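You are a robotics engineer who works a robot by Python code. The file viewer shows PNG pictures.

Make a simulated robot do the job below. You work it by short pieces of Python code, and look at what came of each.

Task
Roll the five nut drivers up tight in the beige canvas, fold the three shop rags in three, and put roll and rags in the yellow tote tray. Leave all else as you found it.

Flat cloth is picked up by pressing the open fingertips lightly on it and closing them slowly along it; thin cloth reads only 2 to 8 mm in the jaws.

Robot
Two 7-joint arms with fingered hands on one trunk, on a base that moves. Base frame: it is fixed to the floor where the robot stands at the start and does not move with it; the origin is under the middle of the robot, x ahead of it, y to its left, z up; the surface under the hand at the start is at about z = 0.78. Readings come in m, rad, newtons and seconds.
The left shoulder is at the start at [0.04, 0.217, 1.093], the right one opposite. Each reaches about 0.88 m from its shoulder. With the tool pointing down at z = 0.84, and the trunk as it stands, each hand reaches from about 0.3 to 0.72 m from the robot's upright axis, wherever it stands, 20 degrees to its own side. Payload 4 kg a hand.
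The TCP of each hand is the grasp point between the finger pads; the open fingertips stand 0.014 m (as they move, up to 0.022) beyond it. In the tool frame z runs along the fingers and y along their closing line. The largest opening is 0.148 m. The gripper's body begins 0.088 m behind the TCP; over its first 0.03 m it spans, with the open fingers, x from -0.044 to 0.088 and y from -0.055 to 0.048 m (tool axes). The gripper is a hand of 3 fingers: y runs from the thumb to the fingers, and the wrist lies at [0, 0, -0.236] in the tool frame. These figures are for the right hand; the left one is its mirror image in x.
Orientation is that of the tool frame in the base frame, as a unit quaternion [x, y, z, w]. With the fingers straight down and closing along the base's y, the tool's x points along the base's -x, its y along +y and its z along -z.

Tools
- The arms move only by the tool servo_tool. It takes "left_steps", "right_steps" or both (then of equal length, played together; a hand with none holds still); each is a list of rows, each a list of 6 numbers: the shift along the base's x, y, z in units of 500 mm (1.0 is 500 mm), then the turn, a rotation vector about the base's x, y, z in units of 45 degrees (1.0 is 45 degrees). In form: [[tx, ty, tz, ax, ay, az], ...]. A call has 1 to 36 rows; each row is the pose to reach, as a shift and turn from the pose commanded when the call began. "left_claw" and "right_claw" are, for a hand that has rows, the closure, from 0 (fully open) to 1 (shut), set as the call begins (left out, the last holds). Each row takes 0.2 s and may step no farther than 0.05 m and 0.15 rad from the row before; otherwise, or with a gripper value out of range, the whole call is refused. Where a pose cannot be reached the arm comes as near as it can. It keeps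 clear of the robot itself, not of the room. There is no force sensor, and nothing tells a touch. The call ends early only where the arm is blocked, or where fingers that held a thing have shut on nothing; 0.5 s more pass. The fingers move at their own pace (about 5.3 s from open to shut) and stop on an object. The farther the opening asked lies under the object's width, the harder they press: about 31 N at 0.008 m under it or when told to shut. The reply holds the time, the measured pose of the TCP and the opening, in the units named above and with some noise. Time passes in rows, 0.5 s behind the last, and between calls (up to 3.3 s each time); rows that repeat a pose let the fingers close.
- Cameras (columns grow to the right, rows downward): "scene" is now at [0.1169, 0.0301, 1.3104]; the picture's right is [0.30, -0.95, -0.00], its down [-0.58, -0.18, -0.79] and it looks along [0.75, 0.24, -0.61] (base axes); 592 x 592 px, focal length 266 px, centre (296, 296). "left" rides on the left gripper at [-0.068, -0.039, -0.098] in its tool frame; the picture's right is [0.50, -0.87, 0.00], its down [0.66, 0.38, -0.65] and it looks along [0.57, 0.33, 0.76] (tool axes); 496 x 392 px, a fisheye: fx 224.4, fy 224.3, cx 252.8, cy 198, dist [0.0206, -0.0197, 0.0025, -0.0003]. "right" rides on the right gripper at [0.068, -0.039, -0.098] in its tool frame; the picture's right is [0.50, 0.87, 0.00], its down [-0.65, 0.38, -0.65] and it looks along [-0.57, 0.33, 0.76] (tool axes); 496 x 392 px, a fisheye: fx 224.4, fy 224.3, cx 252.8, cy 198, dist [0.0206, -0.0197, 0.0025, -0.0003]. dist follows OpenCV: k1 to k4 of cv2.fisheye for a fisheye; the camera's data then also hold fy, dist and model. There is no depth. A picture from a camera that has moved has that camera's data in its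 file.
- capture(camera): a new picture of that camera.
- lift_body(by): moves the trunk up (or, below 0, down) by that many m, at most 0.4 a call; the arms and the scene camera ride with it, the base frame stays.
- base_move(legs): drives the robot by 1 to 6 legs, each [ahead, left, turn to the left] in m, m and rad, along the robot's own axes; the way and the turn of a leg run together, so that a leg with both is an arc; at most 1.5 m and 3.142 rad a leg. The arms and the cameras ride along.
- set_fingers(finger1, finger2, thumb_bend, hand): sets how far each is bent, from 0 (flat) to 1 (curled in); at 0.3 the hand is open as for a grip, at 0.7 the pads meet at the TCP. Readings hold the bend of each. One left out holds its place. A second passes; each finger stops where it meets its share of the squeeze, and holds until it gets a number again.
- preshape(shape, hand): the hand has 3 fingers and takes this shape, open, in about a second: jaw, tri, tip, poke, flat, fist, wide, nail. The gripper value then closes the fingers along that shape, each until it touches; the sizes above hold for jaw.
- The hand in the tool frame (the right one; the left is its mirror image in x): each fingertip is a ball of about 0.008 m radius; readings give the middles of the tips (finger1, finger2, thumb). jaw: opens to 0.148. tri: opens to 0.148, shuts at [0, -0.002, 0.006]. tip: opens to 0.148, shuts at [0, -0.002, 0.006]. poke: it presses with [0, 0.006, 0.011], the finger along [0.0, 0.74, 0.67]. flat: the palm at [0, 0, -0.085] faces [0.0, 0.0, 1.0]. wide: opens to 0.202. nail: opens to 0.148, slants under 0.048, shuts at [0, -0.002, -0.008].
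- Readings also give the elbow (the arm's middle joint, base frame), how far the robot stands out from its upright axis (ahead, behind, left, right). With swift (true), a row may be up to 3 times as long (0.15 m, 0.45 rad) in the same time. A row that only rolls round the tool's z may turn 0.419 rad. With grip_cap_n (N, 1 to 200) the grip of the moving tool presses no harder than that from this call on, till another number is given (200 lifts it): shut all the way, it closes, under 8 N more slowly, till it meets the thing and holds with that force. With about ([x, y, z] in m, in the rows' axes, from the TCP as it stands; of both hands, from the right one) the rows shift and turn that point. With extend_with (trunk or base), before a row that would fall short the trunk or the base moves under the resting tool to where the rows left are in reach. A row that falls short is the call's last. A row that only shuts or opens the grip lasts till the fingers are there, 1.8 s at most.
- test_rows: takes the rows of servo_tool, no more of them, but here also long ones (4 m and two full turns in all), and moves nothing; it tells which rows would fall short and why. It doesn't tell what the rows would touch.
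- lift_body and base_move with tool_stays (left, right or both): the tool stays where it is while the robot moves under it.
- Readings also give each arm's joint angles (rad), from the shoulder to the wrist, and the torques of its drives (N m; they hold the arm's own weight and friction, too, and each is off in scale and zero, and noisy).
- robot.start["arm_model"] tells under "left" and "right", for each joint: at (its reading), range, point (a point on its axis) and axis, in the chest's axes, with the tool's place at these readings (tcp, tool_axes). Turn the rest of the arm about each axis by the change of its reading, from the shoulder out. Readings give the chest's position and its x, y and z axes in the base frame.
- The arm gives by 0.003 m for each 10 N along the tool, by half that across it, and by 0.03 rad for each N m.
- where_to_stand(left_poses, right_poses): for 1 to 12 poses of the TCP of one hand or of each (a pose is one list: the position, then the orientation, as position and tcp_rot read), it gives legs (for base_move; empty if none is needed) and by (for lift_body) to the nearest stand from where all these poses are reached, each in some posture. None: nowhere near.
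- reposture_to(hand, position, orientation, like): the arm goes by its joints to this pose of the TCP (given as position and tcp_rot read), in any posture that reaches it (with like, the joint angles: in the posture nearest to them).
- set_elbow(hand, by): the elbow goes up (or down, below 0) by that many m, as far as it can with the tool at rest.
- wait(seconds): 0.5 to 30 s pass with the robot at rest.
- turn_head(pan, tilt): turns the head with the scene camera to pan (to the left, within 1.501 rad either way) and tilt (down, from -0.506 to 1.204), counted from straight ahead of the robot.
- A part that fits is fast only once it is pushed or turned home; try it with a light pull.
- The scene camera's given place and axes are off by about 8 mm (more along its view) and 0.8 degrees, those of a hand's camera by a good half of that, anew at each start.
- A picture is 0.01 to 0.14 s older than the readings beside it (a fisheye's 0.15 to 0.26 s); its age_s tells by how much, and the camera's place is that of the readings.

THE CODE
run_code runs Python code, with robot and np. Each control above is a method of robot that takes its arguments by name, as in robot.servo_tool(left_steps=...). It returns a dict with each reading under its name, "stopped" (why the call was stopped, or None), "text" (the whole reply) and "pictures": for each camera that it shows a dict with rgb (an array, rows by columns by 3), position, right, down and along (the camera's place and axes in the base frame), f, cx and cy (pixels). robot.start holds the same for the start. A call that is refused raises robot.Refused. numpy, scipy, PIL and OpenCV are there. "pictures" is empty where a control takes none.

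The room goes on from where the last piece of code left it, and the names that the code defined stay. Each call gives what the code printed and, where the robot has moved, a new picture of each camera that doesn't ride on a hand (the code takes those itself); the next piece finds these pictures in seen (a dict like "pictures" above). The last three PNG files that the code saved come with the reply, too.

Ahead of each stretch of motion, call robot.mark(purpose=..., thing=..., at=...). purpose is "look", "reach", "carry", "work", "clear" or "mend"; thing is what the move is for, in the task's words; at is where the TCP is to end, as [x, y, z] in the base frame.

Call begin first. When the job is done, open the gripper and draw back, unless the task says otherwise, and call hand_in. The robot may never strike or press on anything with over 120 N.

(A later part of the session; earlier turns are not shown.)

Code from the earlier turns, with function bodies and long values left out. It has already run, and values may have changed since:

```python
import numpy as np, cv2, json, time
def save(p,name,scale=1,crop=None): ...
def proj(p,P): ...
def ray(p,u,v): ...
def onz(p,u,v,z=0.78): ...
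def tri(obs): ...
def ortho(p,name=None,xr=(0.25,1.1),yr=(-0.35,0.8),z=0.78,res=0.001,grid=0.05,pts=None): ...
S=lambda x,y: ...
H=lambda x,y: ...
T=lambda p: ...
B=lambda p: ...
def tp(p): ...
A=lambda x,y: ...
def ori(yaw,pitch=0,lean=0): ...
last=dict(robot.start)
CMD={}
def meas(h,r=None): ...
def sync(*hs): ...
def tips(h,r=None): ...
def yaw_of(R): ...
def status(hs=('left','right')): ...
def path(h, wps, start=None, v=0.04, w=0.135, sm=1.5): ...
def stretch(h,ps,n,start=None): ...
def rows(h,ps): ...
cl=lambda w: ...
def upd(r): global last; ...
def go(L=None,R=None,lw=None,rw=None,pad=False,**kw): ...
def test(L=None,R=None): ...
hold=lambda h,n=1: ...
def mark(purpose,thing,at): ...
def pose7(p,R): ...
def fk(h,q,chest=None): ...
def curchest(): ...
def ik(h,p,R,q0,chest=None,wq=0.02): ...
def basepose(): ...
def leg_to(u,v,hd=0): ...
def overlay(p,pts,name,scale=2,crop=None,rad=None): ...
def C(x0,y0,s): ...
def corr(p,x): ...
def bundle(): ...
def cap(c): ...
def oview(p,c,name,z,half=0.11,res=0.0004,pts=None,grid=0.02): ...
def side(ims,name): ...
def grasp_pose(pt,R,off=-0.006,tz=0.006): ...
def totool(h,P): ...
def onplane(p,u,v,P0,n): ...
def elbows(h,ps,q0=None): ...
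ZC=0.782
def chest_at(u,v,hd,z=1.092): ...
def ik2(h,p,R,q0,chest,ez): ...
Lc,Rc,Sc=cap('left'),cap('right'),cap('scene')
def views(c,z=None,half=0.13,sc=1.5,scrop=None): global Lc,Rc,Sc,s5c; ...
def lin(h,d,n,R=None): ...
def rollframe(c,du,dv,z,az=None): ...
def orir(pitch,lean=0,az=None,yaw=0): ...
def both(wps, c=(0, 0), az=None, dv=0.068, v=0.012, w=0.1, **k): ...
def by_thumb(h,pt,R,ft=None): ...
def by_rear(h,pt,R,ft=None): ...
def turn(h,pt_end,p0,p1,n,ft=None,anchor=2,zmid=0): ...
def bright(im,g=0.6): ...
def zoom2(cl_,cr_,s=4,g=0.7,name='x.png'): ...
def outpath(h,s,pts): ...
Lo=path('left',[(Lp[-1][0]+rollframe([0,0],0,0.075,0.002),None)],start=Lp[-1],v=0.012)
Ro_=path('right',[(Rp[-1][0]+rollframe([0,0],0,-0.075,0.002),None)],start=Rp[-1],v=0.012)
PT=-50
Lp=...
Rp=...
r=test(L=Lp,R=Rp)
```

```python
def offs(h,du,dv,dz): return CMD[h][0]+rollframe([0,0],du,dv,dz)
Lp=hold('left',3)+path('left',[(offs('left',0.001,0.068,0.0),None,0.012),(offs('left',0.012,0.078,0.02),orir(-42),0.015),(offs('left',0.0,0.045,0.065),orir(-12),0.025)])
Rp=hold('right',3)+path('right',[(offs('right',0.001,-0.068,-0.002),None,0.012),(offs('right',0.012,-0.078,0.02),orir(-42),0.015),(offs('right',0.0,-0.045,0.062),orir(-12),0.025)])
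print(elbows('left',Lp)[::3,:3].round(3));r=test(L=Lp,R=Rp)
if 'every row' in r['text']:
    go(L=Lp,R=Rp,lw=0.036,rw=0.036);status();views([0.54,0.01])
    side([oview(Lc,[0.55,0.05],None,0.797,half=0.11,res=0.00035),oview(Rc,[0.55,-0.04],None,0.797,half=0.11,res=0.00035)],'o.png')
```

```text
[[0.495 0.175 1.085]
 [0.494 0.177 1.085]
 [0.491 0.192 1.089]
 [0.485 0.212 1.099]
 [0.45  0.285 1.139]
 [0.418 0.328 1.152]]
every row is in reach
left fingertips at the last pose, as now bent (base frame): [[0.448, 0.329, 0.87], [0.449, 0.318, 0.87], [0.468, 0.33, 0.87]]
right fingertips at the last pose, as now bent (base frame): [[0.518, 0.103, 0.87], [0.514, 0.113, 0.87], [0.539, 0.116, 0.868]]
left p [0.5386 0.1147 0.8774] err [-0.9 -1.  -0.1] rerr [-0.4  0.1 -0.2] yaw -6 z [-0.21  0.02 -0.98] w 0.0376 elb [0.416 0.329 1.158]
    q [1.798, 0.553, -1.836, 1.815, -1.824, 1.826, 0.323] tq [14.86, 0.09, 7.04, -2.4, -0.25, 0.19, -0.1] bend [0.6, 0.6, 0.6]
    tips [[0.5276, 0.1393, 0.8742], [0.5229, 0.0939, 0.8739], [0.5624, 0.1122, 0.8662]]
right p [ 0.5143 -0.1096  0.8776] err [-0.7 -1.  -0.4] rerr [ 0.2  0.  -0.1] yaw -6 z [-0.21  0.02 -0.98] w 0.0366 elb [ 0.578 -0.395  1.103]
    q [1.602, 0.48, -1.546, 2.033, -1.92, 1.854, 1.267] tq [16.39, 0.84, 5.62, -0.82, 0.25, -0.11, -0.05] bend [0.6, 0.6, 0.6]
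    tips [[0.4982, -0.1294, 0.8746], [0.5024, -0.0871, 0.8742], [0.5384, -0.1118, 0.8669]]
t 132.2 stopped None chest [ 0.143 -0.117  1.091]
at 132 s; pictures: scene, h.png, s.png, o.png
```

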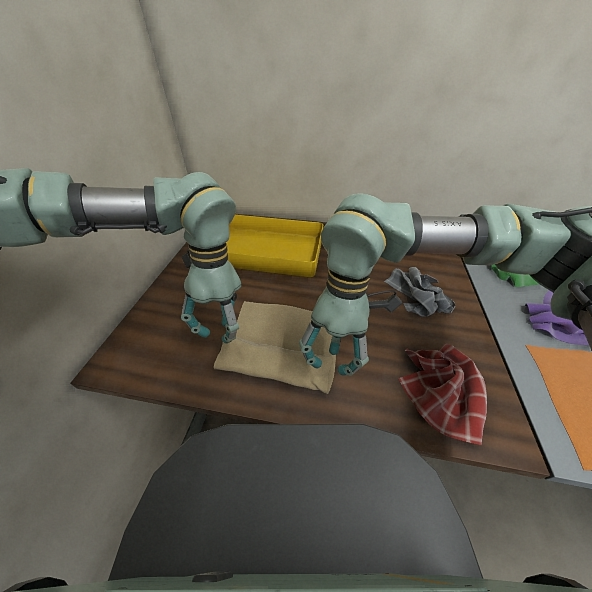

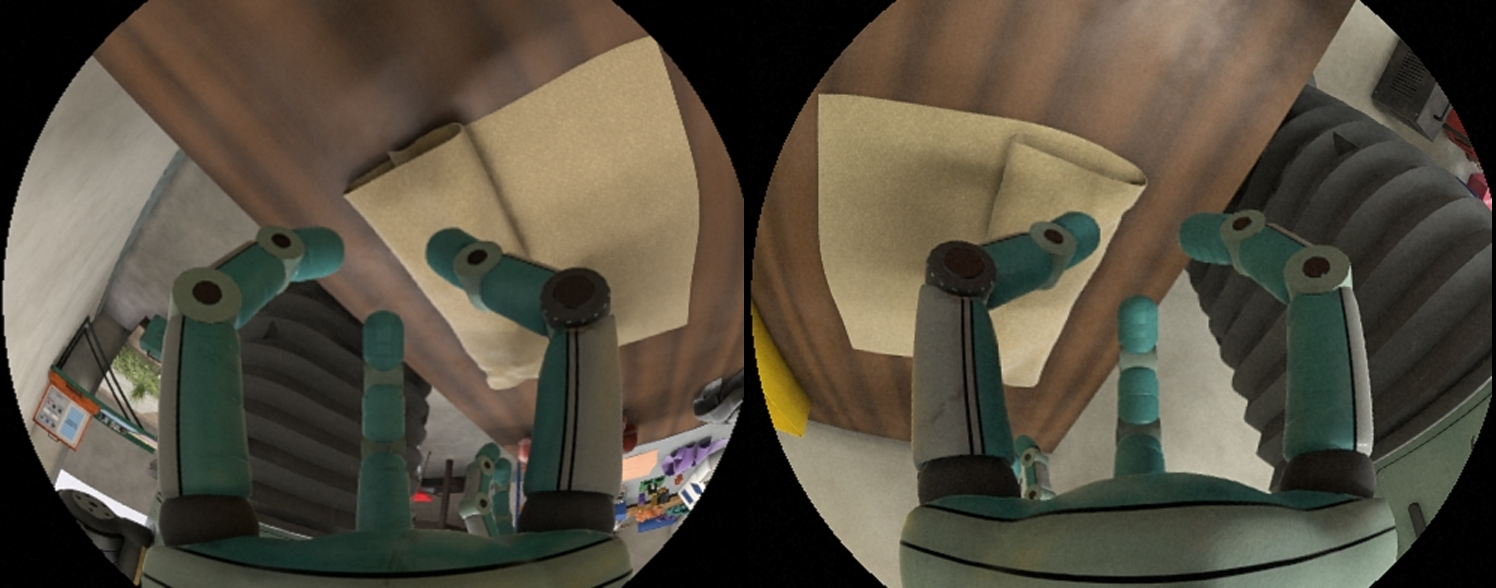

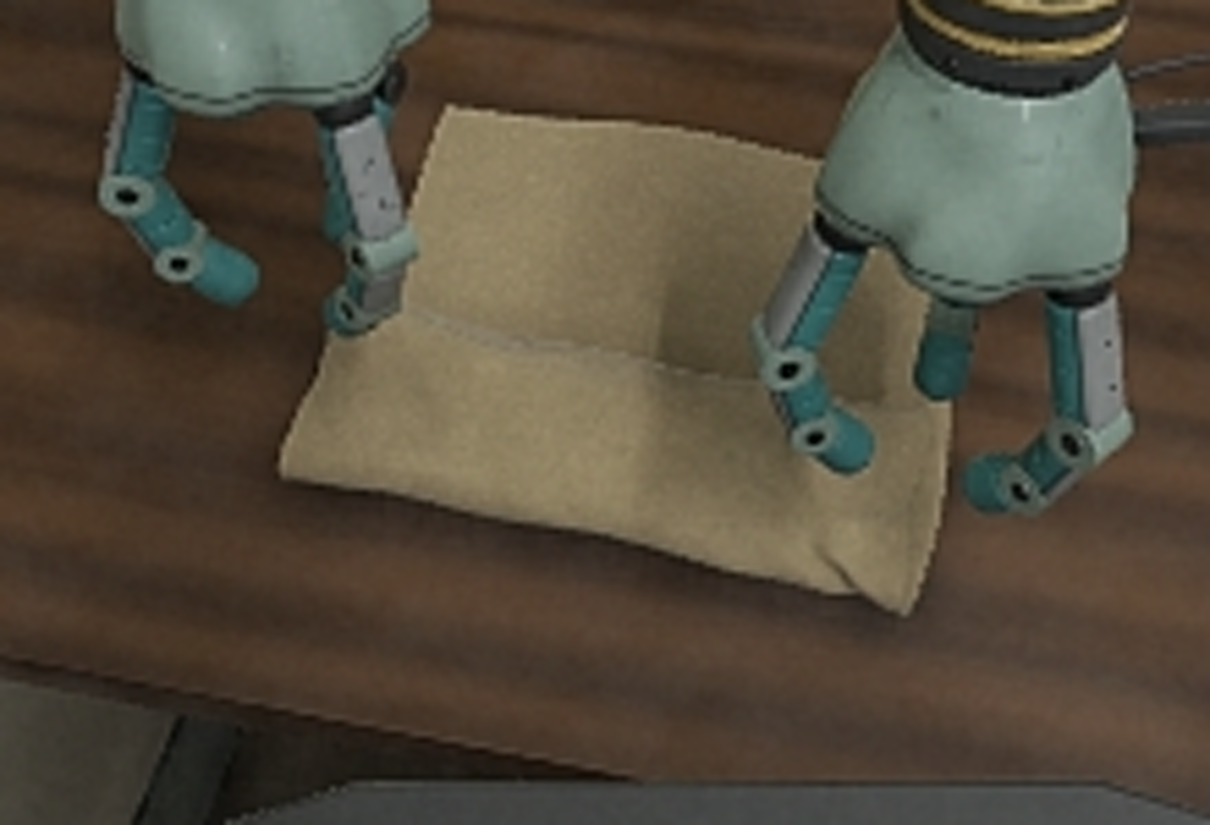

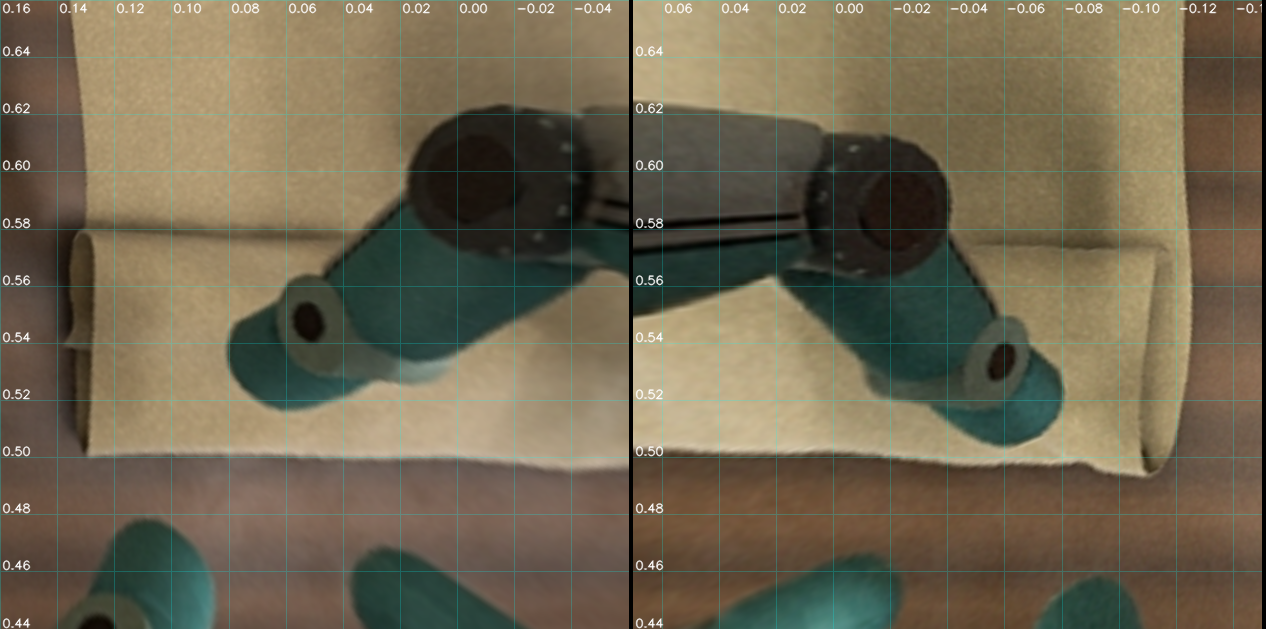

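```python
oview(Sc,[0.6,0.0],'o2.png',0.781,half=0.2,res=0.0005,grid=0.05)
AZ=-1
upd(robot.set_fingers(finger1=0.58,finger2=0.58,thumb_bend=0.27,hand='left'));upd(robot.set_fingers(finger1=0.58,finger2=0.58,thumb_bend=0.27,hand='right'))
print(last['left_fingertips'],last['right_fingertips'])
Lp=path('left',[by_rear('left',[0.489,0.072,0.825],orir(2))+(0.025,),by_rear('left',[0.489,0.072,0.7905],orir(1))+(0.012,)])
Rp=path('right',[by_rear('right',[0.486,-0.062,0.825],orir(2))+(0.025,),by_rear('right',[0.486,-0.062,0.7905],orir(1))+(0.012,)])
print(elbows('left',Lp)[::2,:3].round(3));r=test(L=Lp,R=Rp)
```

```text
[[-0.0285, 0.016, 0.0061], [0.0276, 0.016, 0.0061], [0.0002, -0.0721, 0.0072]] [[0.0284, 0.0164, 0.0061], [-0.0285, 0.0159, 0.0061], [0.0001, -0.062, 0.0069]]
[[0.416 0.329 1.153]
 [0.414 0.336 1.13 ]
 [0.418 0.334 1.11 ]
 [0.42  0.332 1.096]]
every row is in reach
left fingertips at the last pose, as now bent (base frame): [[0.408, 0.288, 0.791], [0.429, 0.237, 0.791], [0.5, 0.297, 0.791]]
right fingertips at the last pose, as now bent (base frame): [[0.481, 0.113, 0.79], [0.459, 0.165, 0.79], [0.542, 0.17, 0.79]]
at 135 s; pictures: scene, o2.png
```

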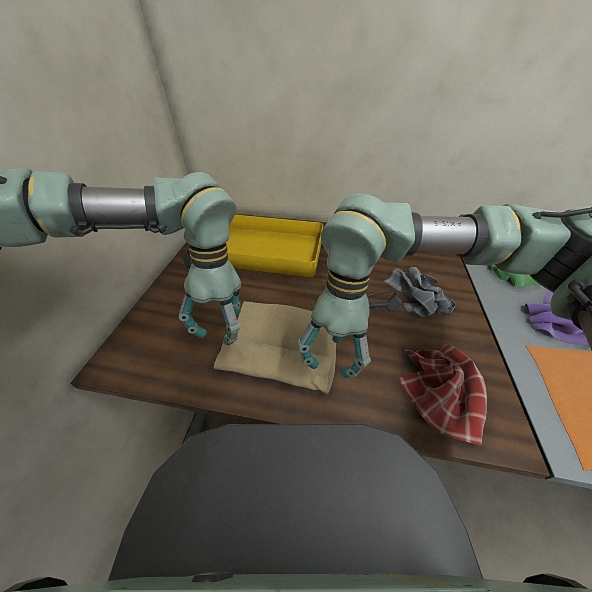

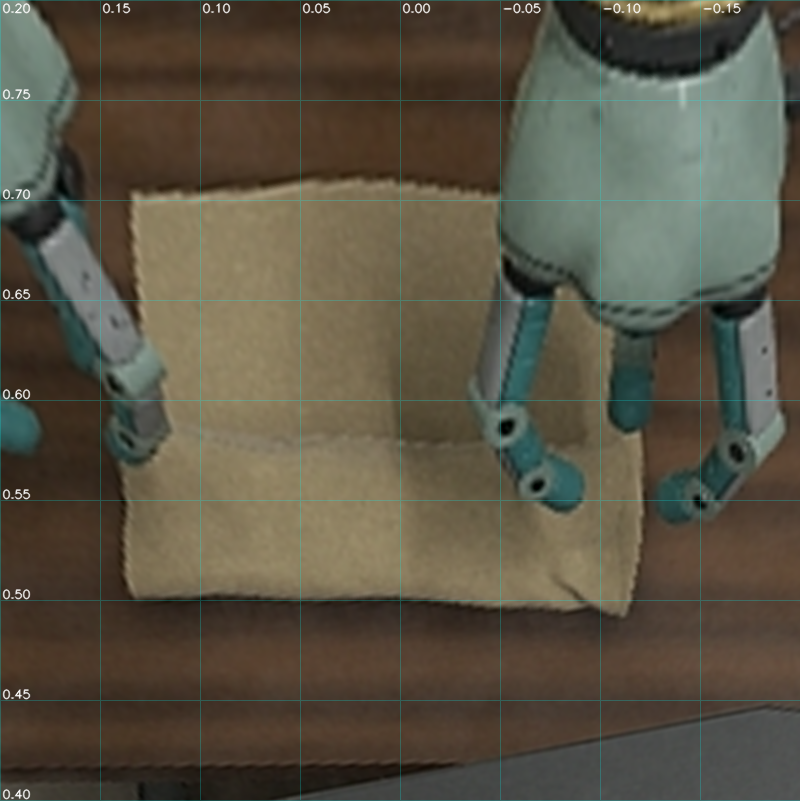

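```python
r=upd(robot.set_elbow(hand='left',by=0.07));status()
print(last['left_fingertips'],last['right_fingertips'])
```

```text
left p [0.5388 0.1146 0.8772] err [-0.6 -1.1 -0.3] rerr [-0.2  0.2 -0.2] yaw -6 z [-0.21  0.02 -0.98] w 0.0886 elb [0.414 0.3   1.224]
    q [2.021, 0.459, -2.18, 1.813, -1.503, 1.491, 0.353] tq [15.06, -0.46, 6.02, -3.29, -0.28, 0.08, -0.1] bend [0.57, 0.57, 0.32]
    tips [[0.5251, 0.1448, 0.8745], [0.519, 0.089, 0.8747], [0.6191, 0.1062, 0.8541]]
right p [ 0.5145 -0.1097  0.8774] err [-0.5 -1.2 -0.6] rerr [ 0.2  0.2 -0.1] yaw -6 z [-0.21  0.03 -0.98] w 0.0765 elb [ 0.578 -0.396  1.103]
    q [1.6, 0.48, -1.546, 2.032, -1.92, 1.854, 1.265] tq [16.91, 0.33, 6.35, -0.47, 0.18, -0.06, -0.06] bend [0.57, 0.57, 0.45]
    tips [[0.4942, -0.1361, 0.8748], [0.5007, -0.0796, 0.8749], [0.5818, -0.1165, 0.8557]]
t 136.4 stopped None chest [ 0.143 -0.117  1.091]
[[-0.0285, 0.016, 0.0061], [0.0276, 0.016, 0.0061], [-0.0004, -0.0838, 0.0055]] [[0.0284, 0.0164, 0.0061], [-0.0285, 0.0159, 0.0061], [-0.0003, -0.0707, 0.0069]]
at 136 s; pictures: scene
```

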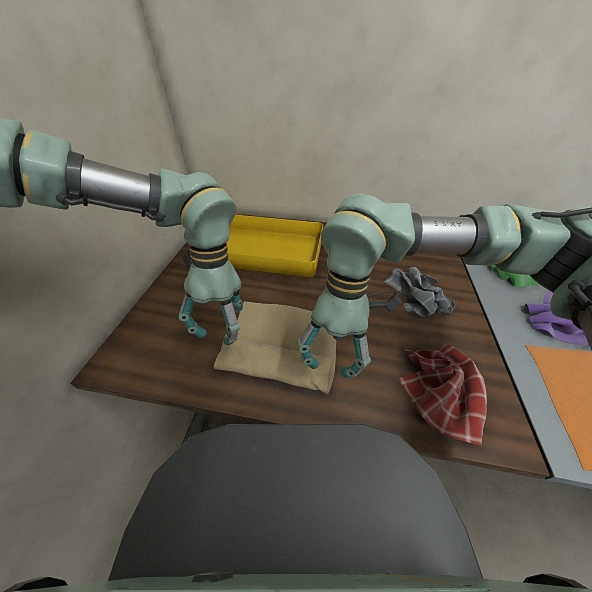

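```python
Lp=path('left',[by_rear('left',[0.489,0.072,0.825],orir(2))+(0.011,),by_rear('left',[0.489,0.072,0.7905],orir(1))+(0.012,)])
Rp=path('right',[by_rear('right',[0.486,-0.062,0.825],orir(2))+(0.011,),by_rear('right',[0.486,-0.062,0.7905],orir(1))+(0.012,)])
go(L=Lp,R=Rp);status();views([0.54,0.01])
side([oview(Lc,[0.55,0.05],None,0.795,half=0.11,res=0.00035,pts=tips('left')),oview(Rc,[0.55,-0.04],None,0.795,half=0.11,res=0.00035,pts=tips('right'))],'o.png')
```

```text
left p [0.505  0.0706 0.7964] err [ 0.1 -0.7 -0.5] rerr [ 0.1 -0.  -0.2] yaw -1 z [ 0.02  0.   -1.  ] w 0.0995 elb [0.432 0.299 1.181]
    q [1.885, 0.442, -2.19, 2.149, -1.934, 1.194, 1.087] tq [13.49, 0.01, 6.24, -1.33, -0.42, -0.04, -0.03] bend [0.57, 0.57, 0.3]
    tips [[0.4897, 0.0994, 0.7901], [0.4885, 0.0433, 0.79], [0.6003, 0.0684, 0.7978]]
right p [ 0.5017 -0.0639  0.7963] err [-0.3 -1.6 -0.6] rerr [ 0.1 -0.  -0.1] yaw -1 z [ 0.02  0.   -1.  ] w 0.0966 elb [ 0.585 -0.327  1.068]
    q [1.515, 0.291, -1.712, 2.1, -2.265, 1.77, 1.489] tq [16.24, 0.27, 6.3, 0.39, -0.01, -0.17, -0.09] bend [0.57, 0.57, 0.3]
    tips [[0.4849, -0.092, 0.7898], [0.4865, -0.0351, 0.79], [0.5936, -0.0653, 0.796]]
t 139.5 stopped None chest [ 0.143 -0.116  1.091]
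at 139 s; pictures: scene, h.png, s.png, o.png
```

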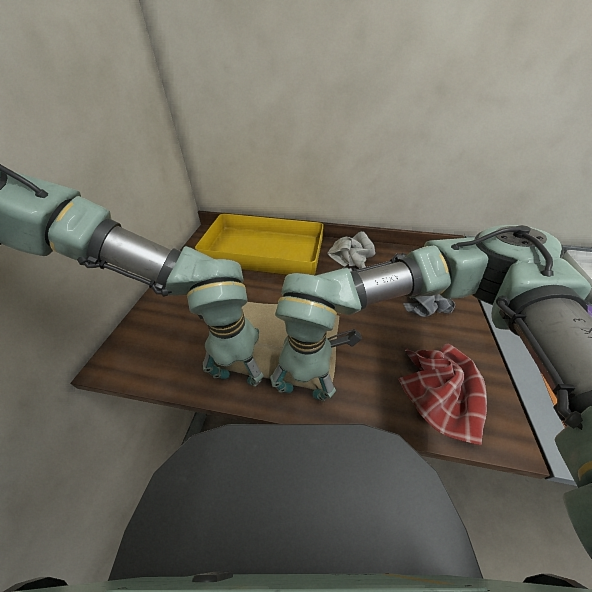

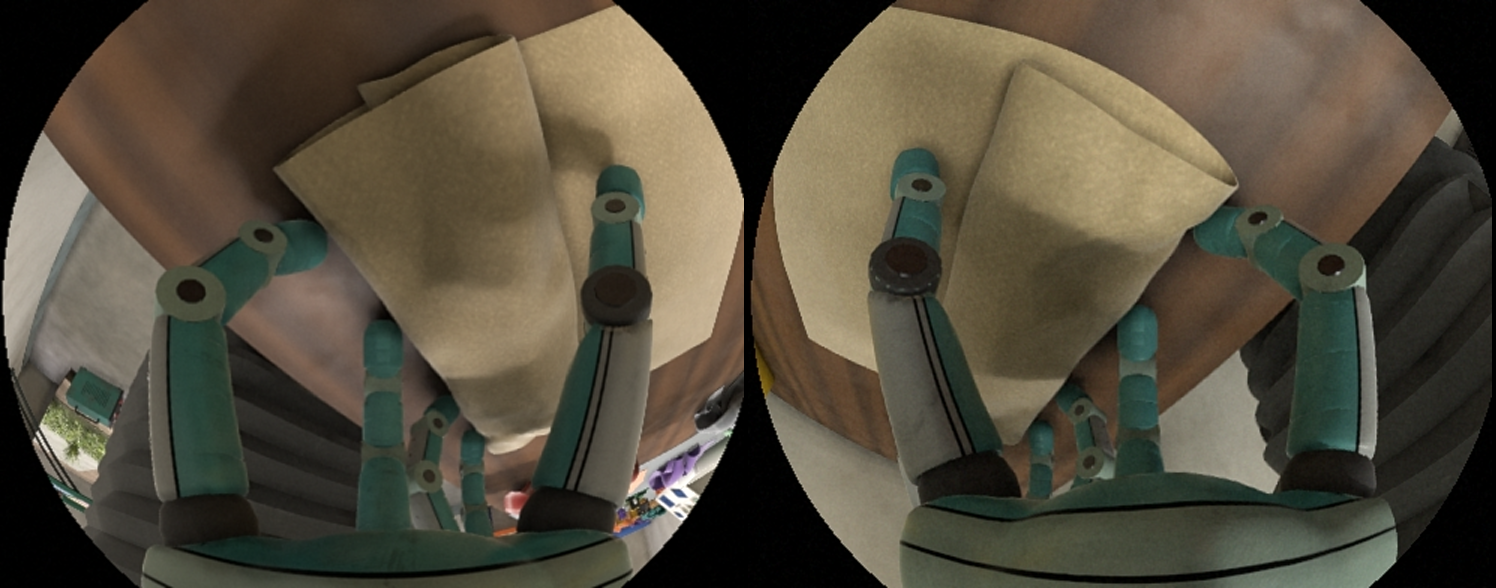

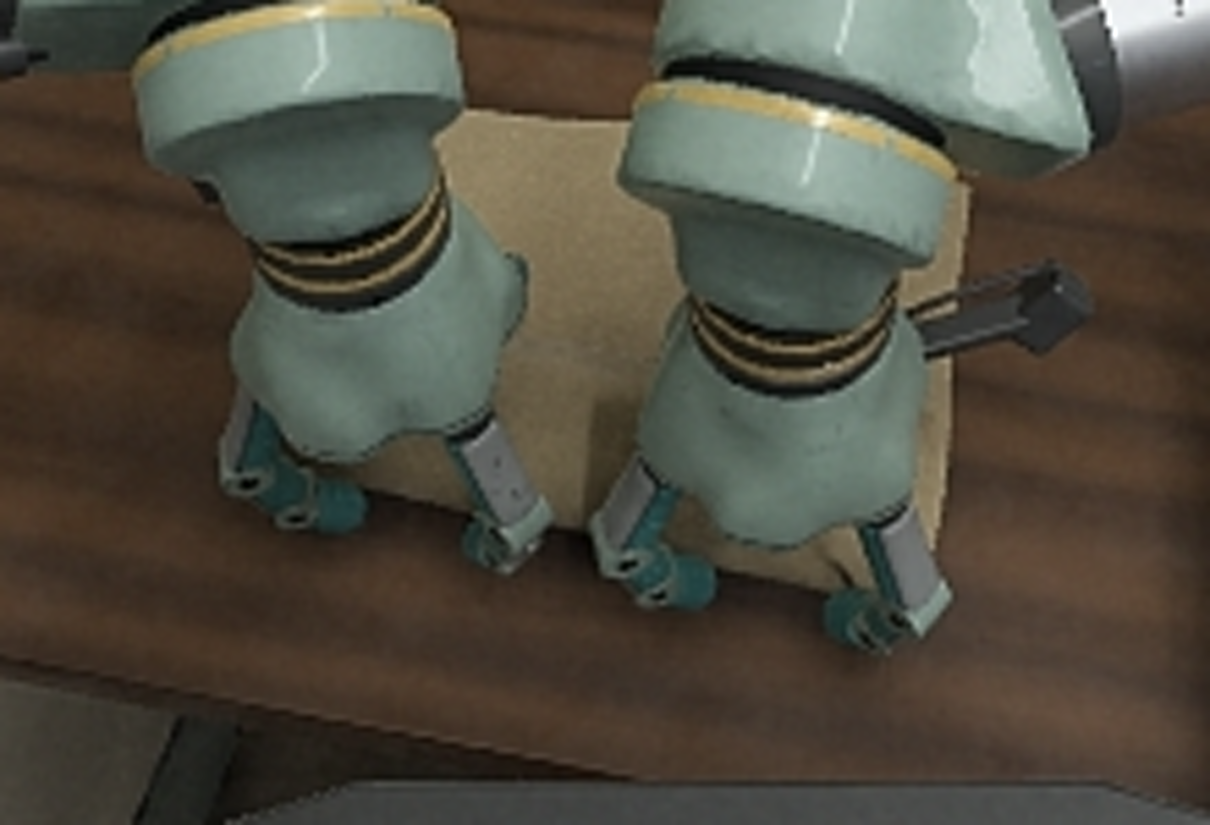

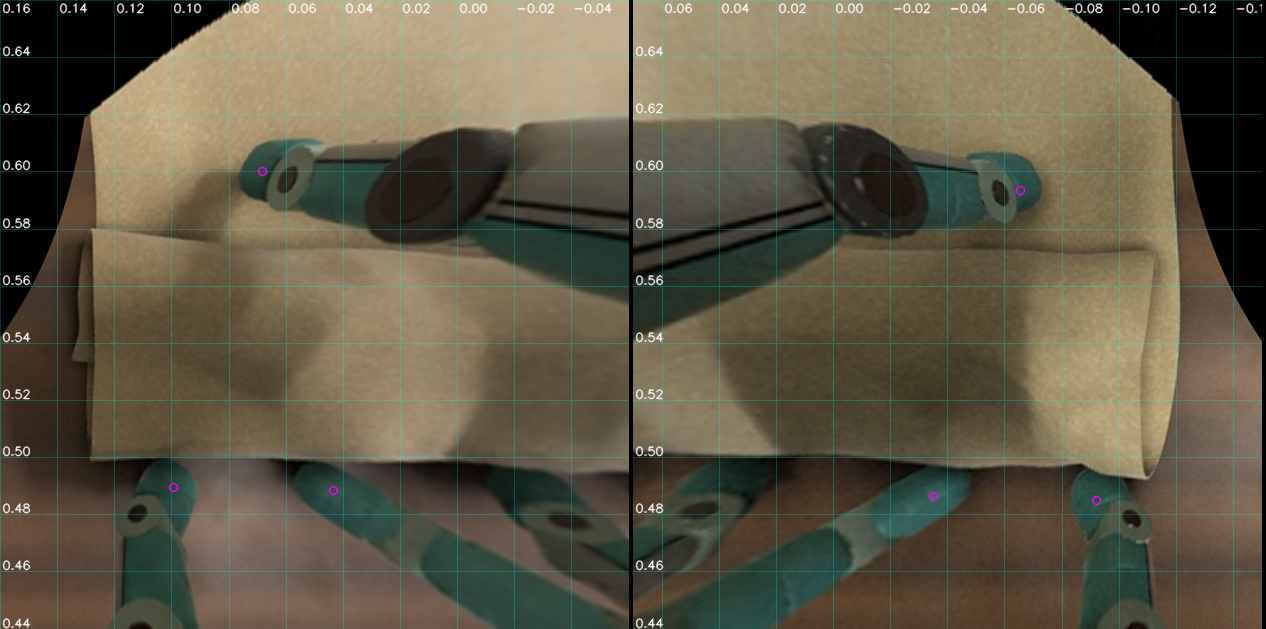

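```python
upd(robot.set_fingers(thumb_bend=0.40,hand='left'));print(last['clock'],tips('left')[2],tips('right')[2])
upd(robot.set_fingers(thumb_bend=0.54,hand='right'));print(last['clock'],tips('left')[2],tips('right')[2])
upd(robot.set_fingers(thumb_bend=0.54,hand='left'));print(last['clock'],tips('left')[2],tips('right')[2])
go(L=hold('left',4),R=hold('right',4),grip_cap_n=14);status();views([0.54,0.01])
side([oview(Lc,[0.55,0.05],None,0.8,half=0.11,res=0.00035,pts=tips('left')),oview(Rc,[0.55,-0.04],None,0.8,half=0.11,res=0.00035,pts=tips('right'))],'o.png')
```

```text
140.9 [0.588  0.0697 0.7943] [ 0.5936 -0.0649  0.7959]
142.4 [0.5707 0.0684 0.7912] [ 0.5673 -0.0646  0.7882]
143.8 [0.5451 0.0693 0.7913] [ 0.5503 -0.0647  0.7884]
left p [0.5047 0.0702 0.7965] err [-0.1 -1.  -0.4] rerr [ 0.1 -0.  -0.5] yaw -1 z [ 0.02  0.   -1.  ] w 0.0478 elb [0.432 0.298 1.181]
    q [1.885, 0.442, -2.19, 2.149, -1.936, 1.194, 1.086] tq [13.73, 1.27, 5.83, -1.73, -0.36, 0.04, 0.11] bend [0.57, 0.58, 0.53]
    tips [[0.4896, 0.0991, 0.7902], [0.4885, 0.0438, 0.7903], [0.5445, 0.069, 0.791]]
right p [ 0.5019 -0.0636  0.7964] err [-0.2 -1.3 -0.5] rerr [ 0.2  0.  -0.1] yaw -1 z [ 0.02  0.   -1.  ] w 0.0483 elb [ 0.585 -0.327  1.068]
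    q [1.515, 0.291, -1.712, 2.098, -2.264, 1.768, 1.487] tq [16.23, 0.3, 6.03, 0.46, 0.17, -0.09, 0.01] bend [0.57, 0.56, 0.53]
    tips [[0.4851, -0.0917, 0.7899], [0.4837, -0.0347, 0.7894], [0.5424, -0.0644, 0.7901]]
t 145.3 stopped None chest [ 0.143 -0.116  1.091]
at 145 s; pictures: scene, h.png, s.png, o.png
```

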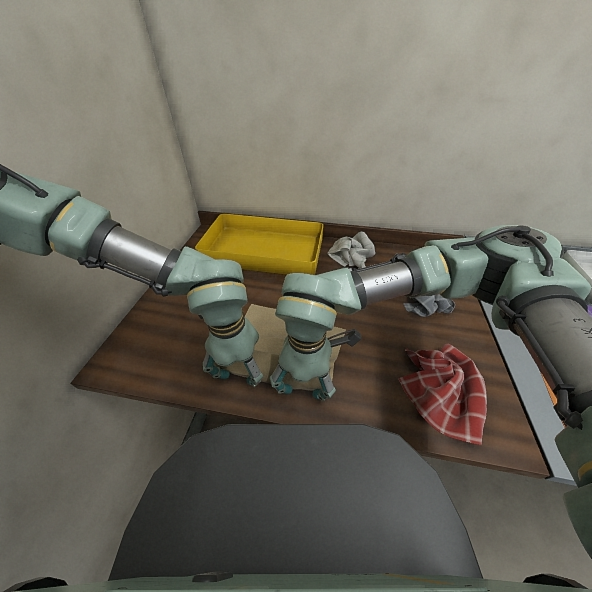

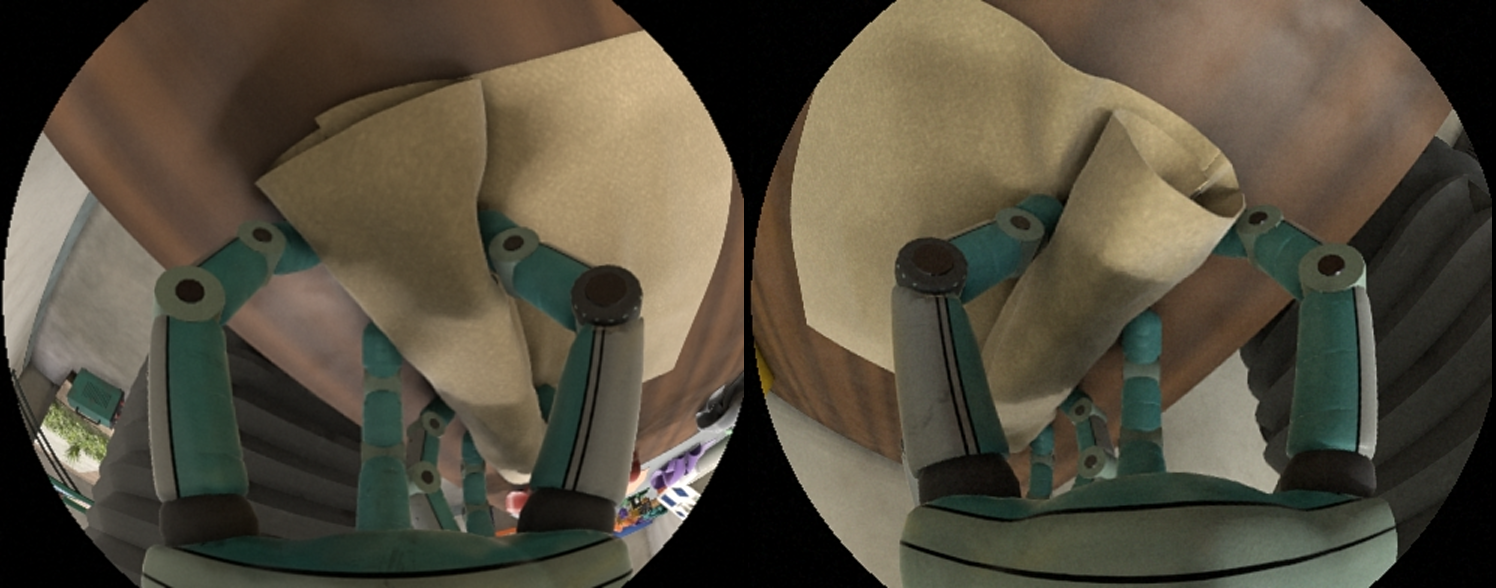

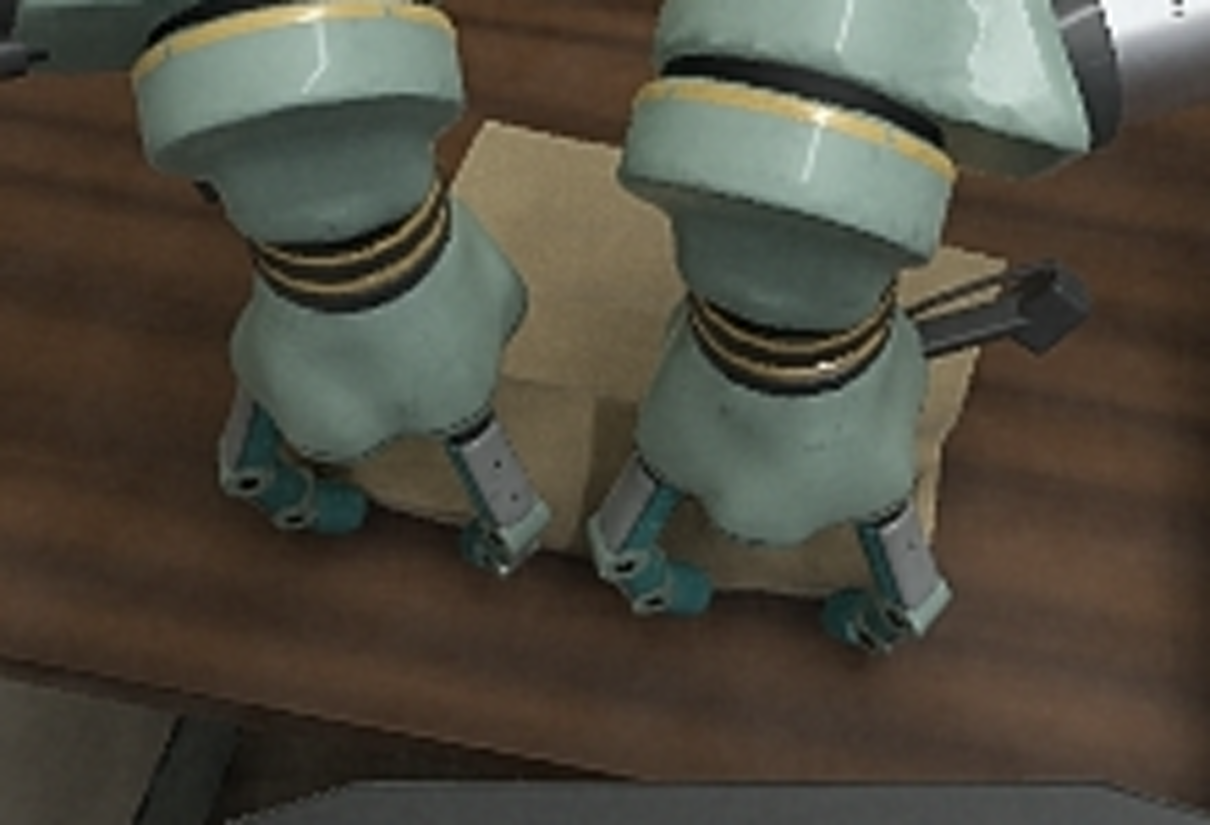

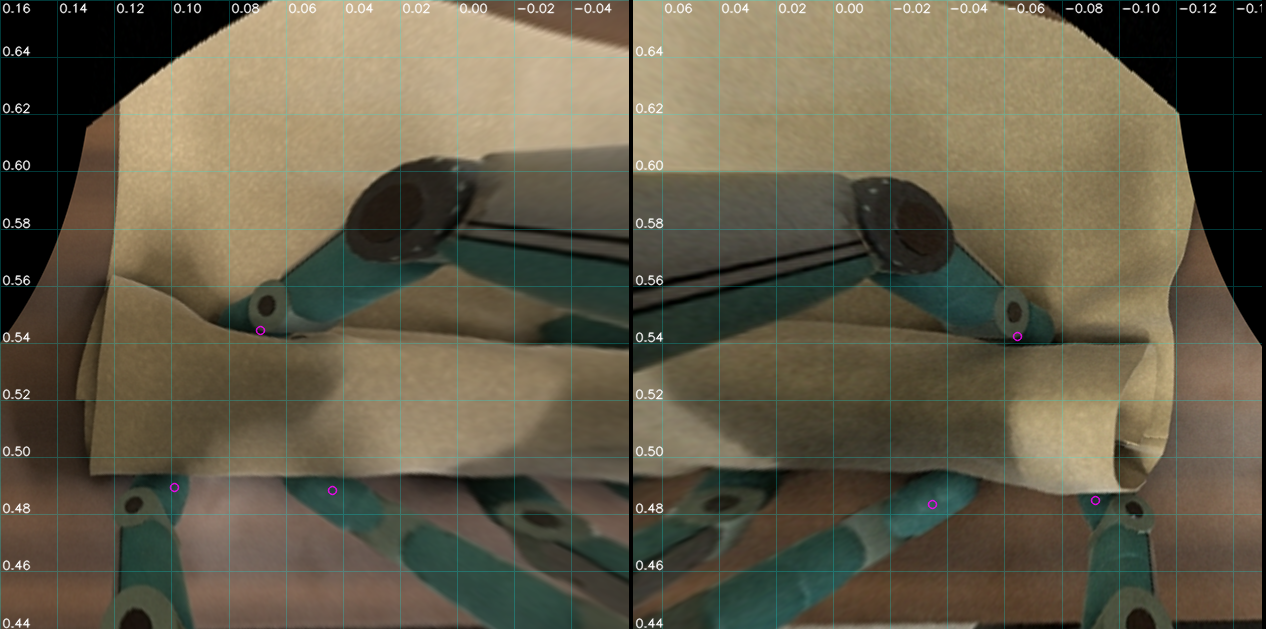

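```python
zoom2((150,20,350,220),(200,20,400,220),3.8)
oview(Sc,[0.58,0.0],'o2.png',0.781,half=0.18,res=0.0005,grid=0.05)
print([onz(Sc,*s5c(*q),0.781).round(4) for q in[(487,122),(1005,260)]])
side([ortho(Lc,None,xr=(0.46,0.74),yr=(-0.16,0.16),z=0.781,res=0.0005,grid=0.02),ortho(Rc,None,xr=(0.46,0.74),yr=(-0.16,0.16),z=0.781,res=0.0005,grid=0.02)],'o.png')
```

```text
[array([0.6965, 0.1116, 0.781 ]), array([ 0.6606, -0.1371,  0.781 ])]
at 145 s; pictures: x.png, o2.png, o.png
```

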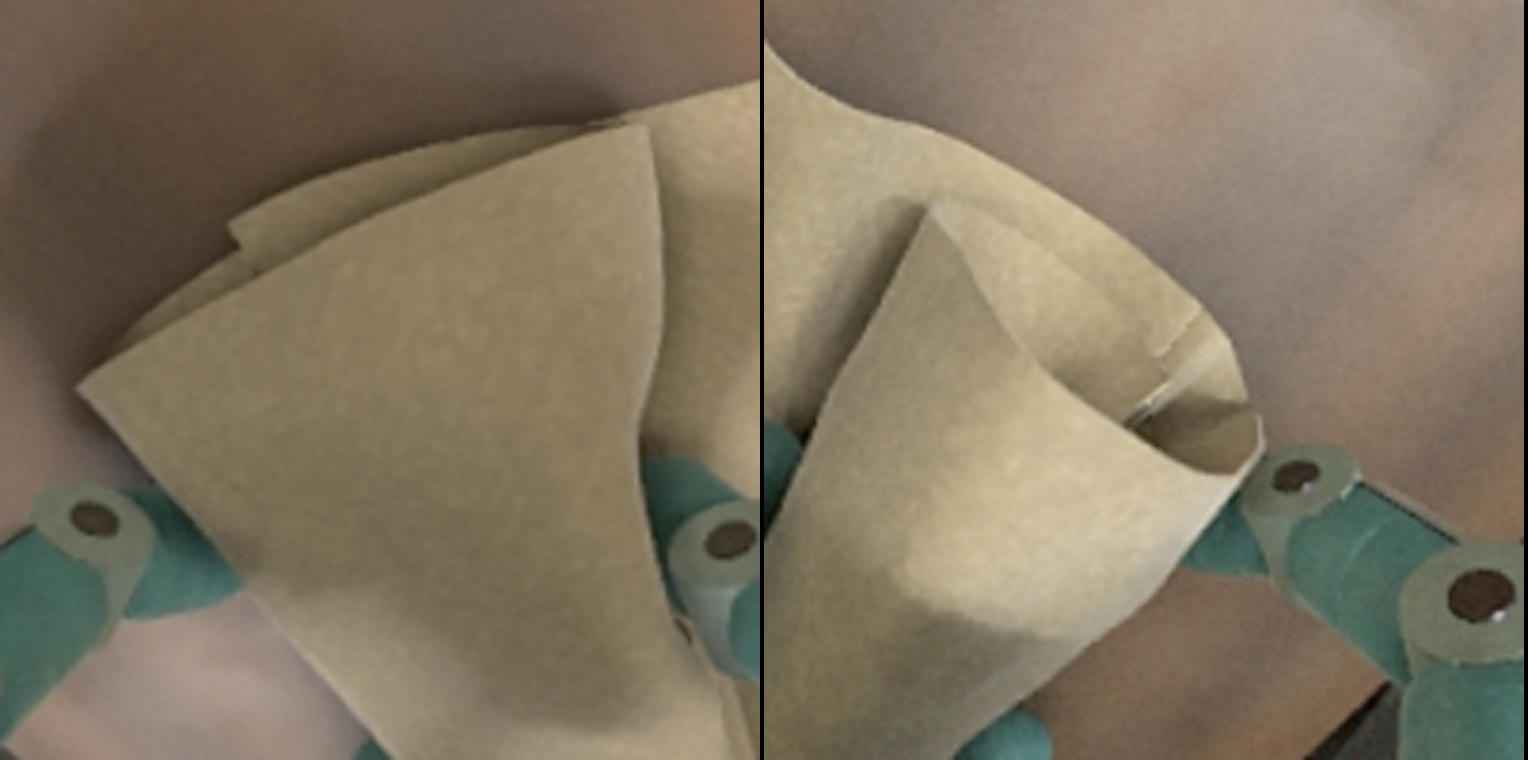

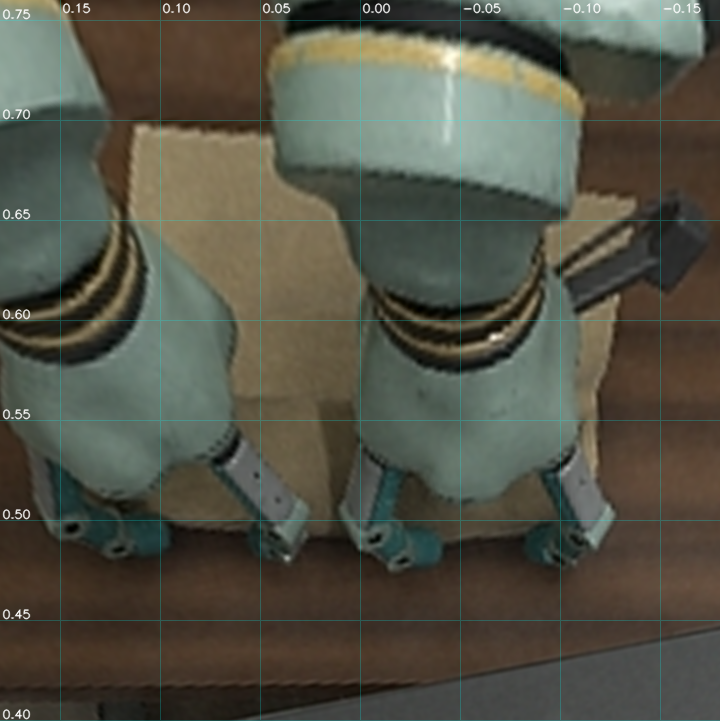

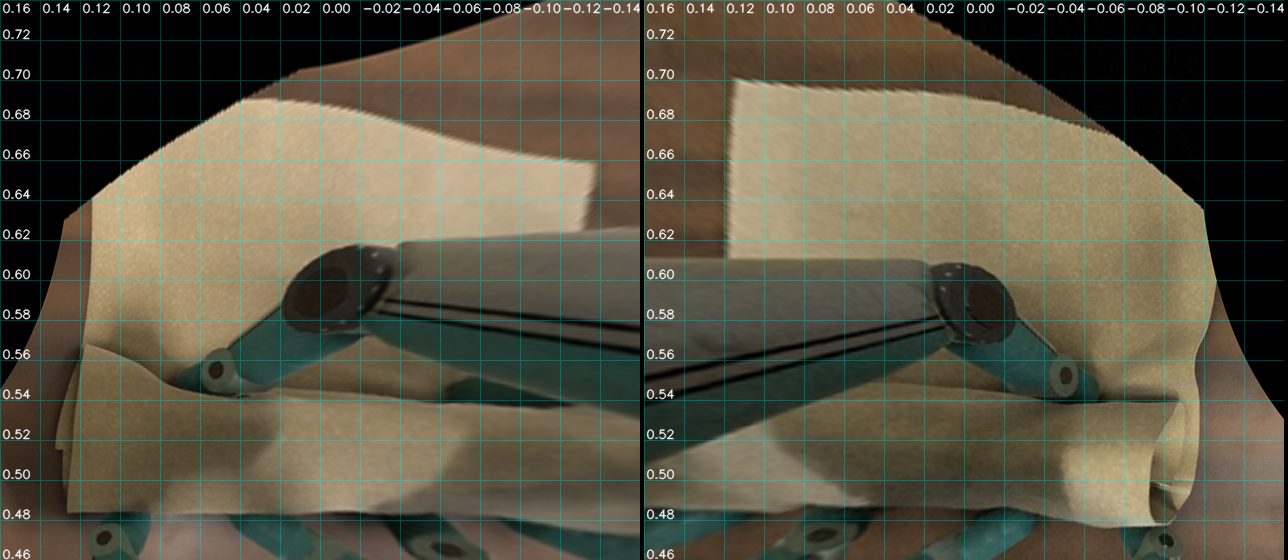

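```python
AZ=-2
Lp=path('left',[(offs('left',0.002,0.008,0.002),None,0.002),(offs('left',0.002,0.010,0.055),None,0.02)]);Rp=path('right',[(offs('right',0.002,-0.008,0.002),None,0.002),(offs('right',0.002,-0.010,0.055),None,0.02)])
go(L=Lp,R=Rp,lw=0.072,rw=0.072);status()
mark('reach','beige canvas',[0.67,0.0,0.795])
Lp=path('left',[([0.60,0.072,0.858],orir(0)),([0.668,0.068,0.835],orir(0))],v=0.025);Rp=path('right',[([0.58,-0.078,0.858],orir(0)),([0.642,-0.082,0.835],orir(0))],v=0.025)
go(L=Lp,R=Rp,lw=0.045,rw=0.045);status();views([0.56,0.01])
side([ortho(Lc,None,xr=(0.46,0.74),yr=(-0.16,0.16),z=0.781,res=0.0005,grid=0.02,pts=tips('left')),ortho(Rc,None,xr=(0.46,0.74),yr=(-0.16,0.16),z=0.781,res=0.0005,grid=0.02,pts=tips('right'))],'o.png')
```

```text
left p [0.5066 0.0807 0.8517] err [-0.6 -0.5 -0.2] rerr [-0.   0.  -0.3] yaw -1 z [ 0.02 -0.   -1.  ] w 0.0723 elb [0.409 0.31  1.221]
    q [2.014, 0.49, -2.155, 2.162, -1.791, 1.248, 0.967] tq [14.01, 0.25, 6.51, -2.78, -0.42, 0.12, 0.02] bend [0.51, 0.51, 0.5]
    tips [[0.4856, 0.119, 0.8458], [0.4832, 0.043, 0.8461], [0.5508, 0.0797, 0.8471]]
right p [ 0.5035 -0.0736  0.8508] err [-0.2 -1.2 -1.1] rerr [ 0.1  0.1 -0.1] yaw -1 z [ 0.02  0.   -1.  ] w 0.071 elb [ 0.585 -0.339  1.106]
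    q [1.616, 0.325, -1.634, 2.138, -2.157, 1.831, 1.454] tq [16.89, -0.23, 6.38, -0.01, 0.02, -0.18, -0.08] bend [0.51, 0.51, 0.51]
    tips [[0.4814, -0.1113, 0.8446], [0.4822, -0.035, 0.8445], [0.5472, -0.0749, 0.8455]]
t 151.9 stopped None chest [ 0.143 -0.116  1.091]
left p [0.6674 0.0672 0.8347] err [-0.6 -0.8 -0.3] rerr [-0.1 -0.1  0.1] yaw -2 z [ 0. -0. -1.] w 0.0438 elb [0.466 0.237 1.176]
    q [1.85, 0.255, -2.124, 1.428, -1.592, 1.36, 0.405] tq [16.44, 0.96, 6.32, -3.85, -0.45, -0.14, 0.04] bend [0.58, 0.58, 0.58]
    tips [[0.6531, 0.0936, 0.8282], [0.6515, 0.0419, 0.8289], [0.6979, 0.0656, 0.8289]]
right p [ 0.6416 -0.0836  0.8341] err [-0.4 -1.6 -0.9] rerr [-0.1 -0.2  0. ] yaw -2 z [ 0. -0. -1.] w 0.0451 elb [ 0.583 -0.357  1.106]
    q [1.621, 0.372, -1.707, 1.674, -2.08, 1.742, 0.993] tq [18.46, -0.12, 6.61, -0.82, -0.09, -0.22, -0.12] bend [0.58, 0.58, 0.58]
    tips [[0.626, -0.1091, 0.828], [0.6279, -0.0571, 0.8278], [0.6717, -0.0843, 0.8287]]
t 154.2 stopped None chest [ 0.144 -0.117  1.091]
at 154 s; pictures: scene, h.png, s.png, o.png
```

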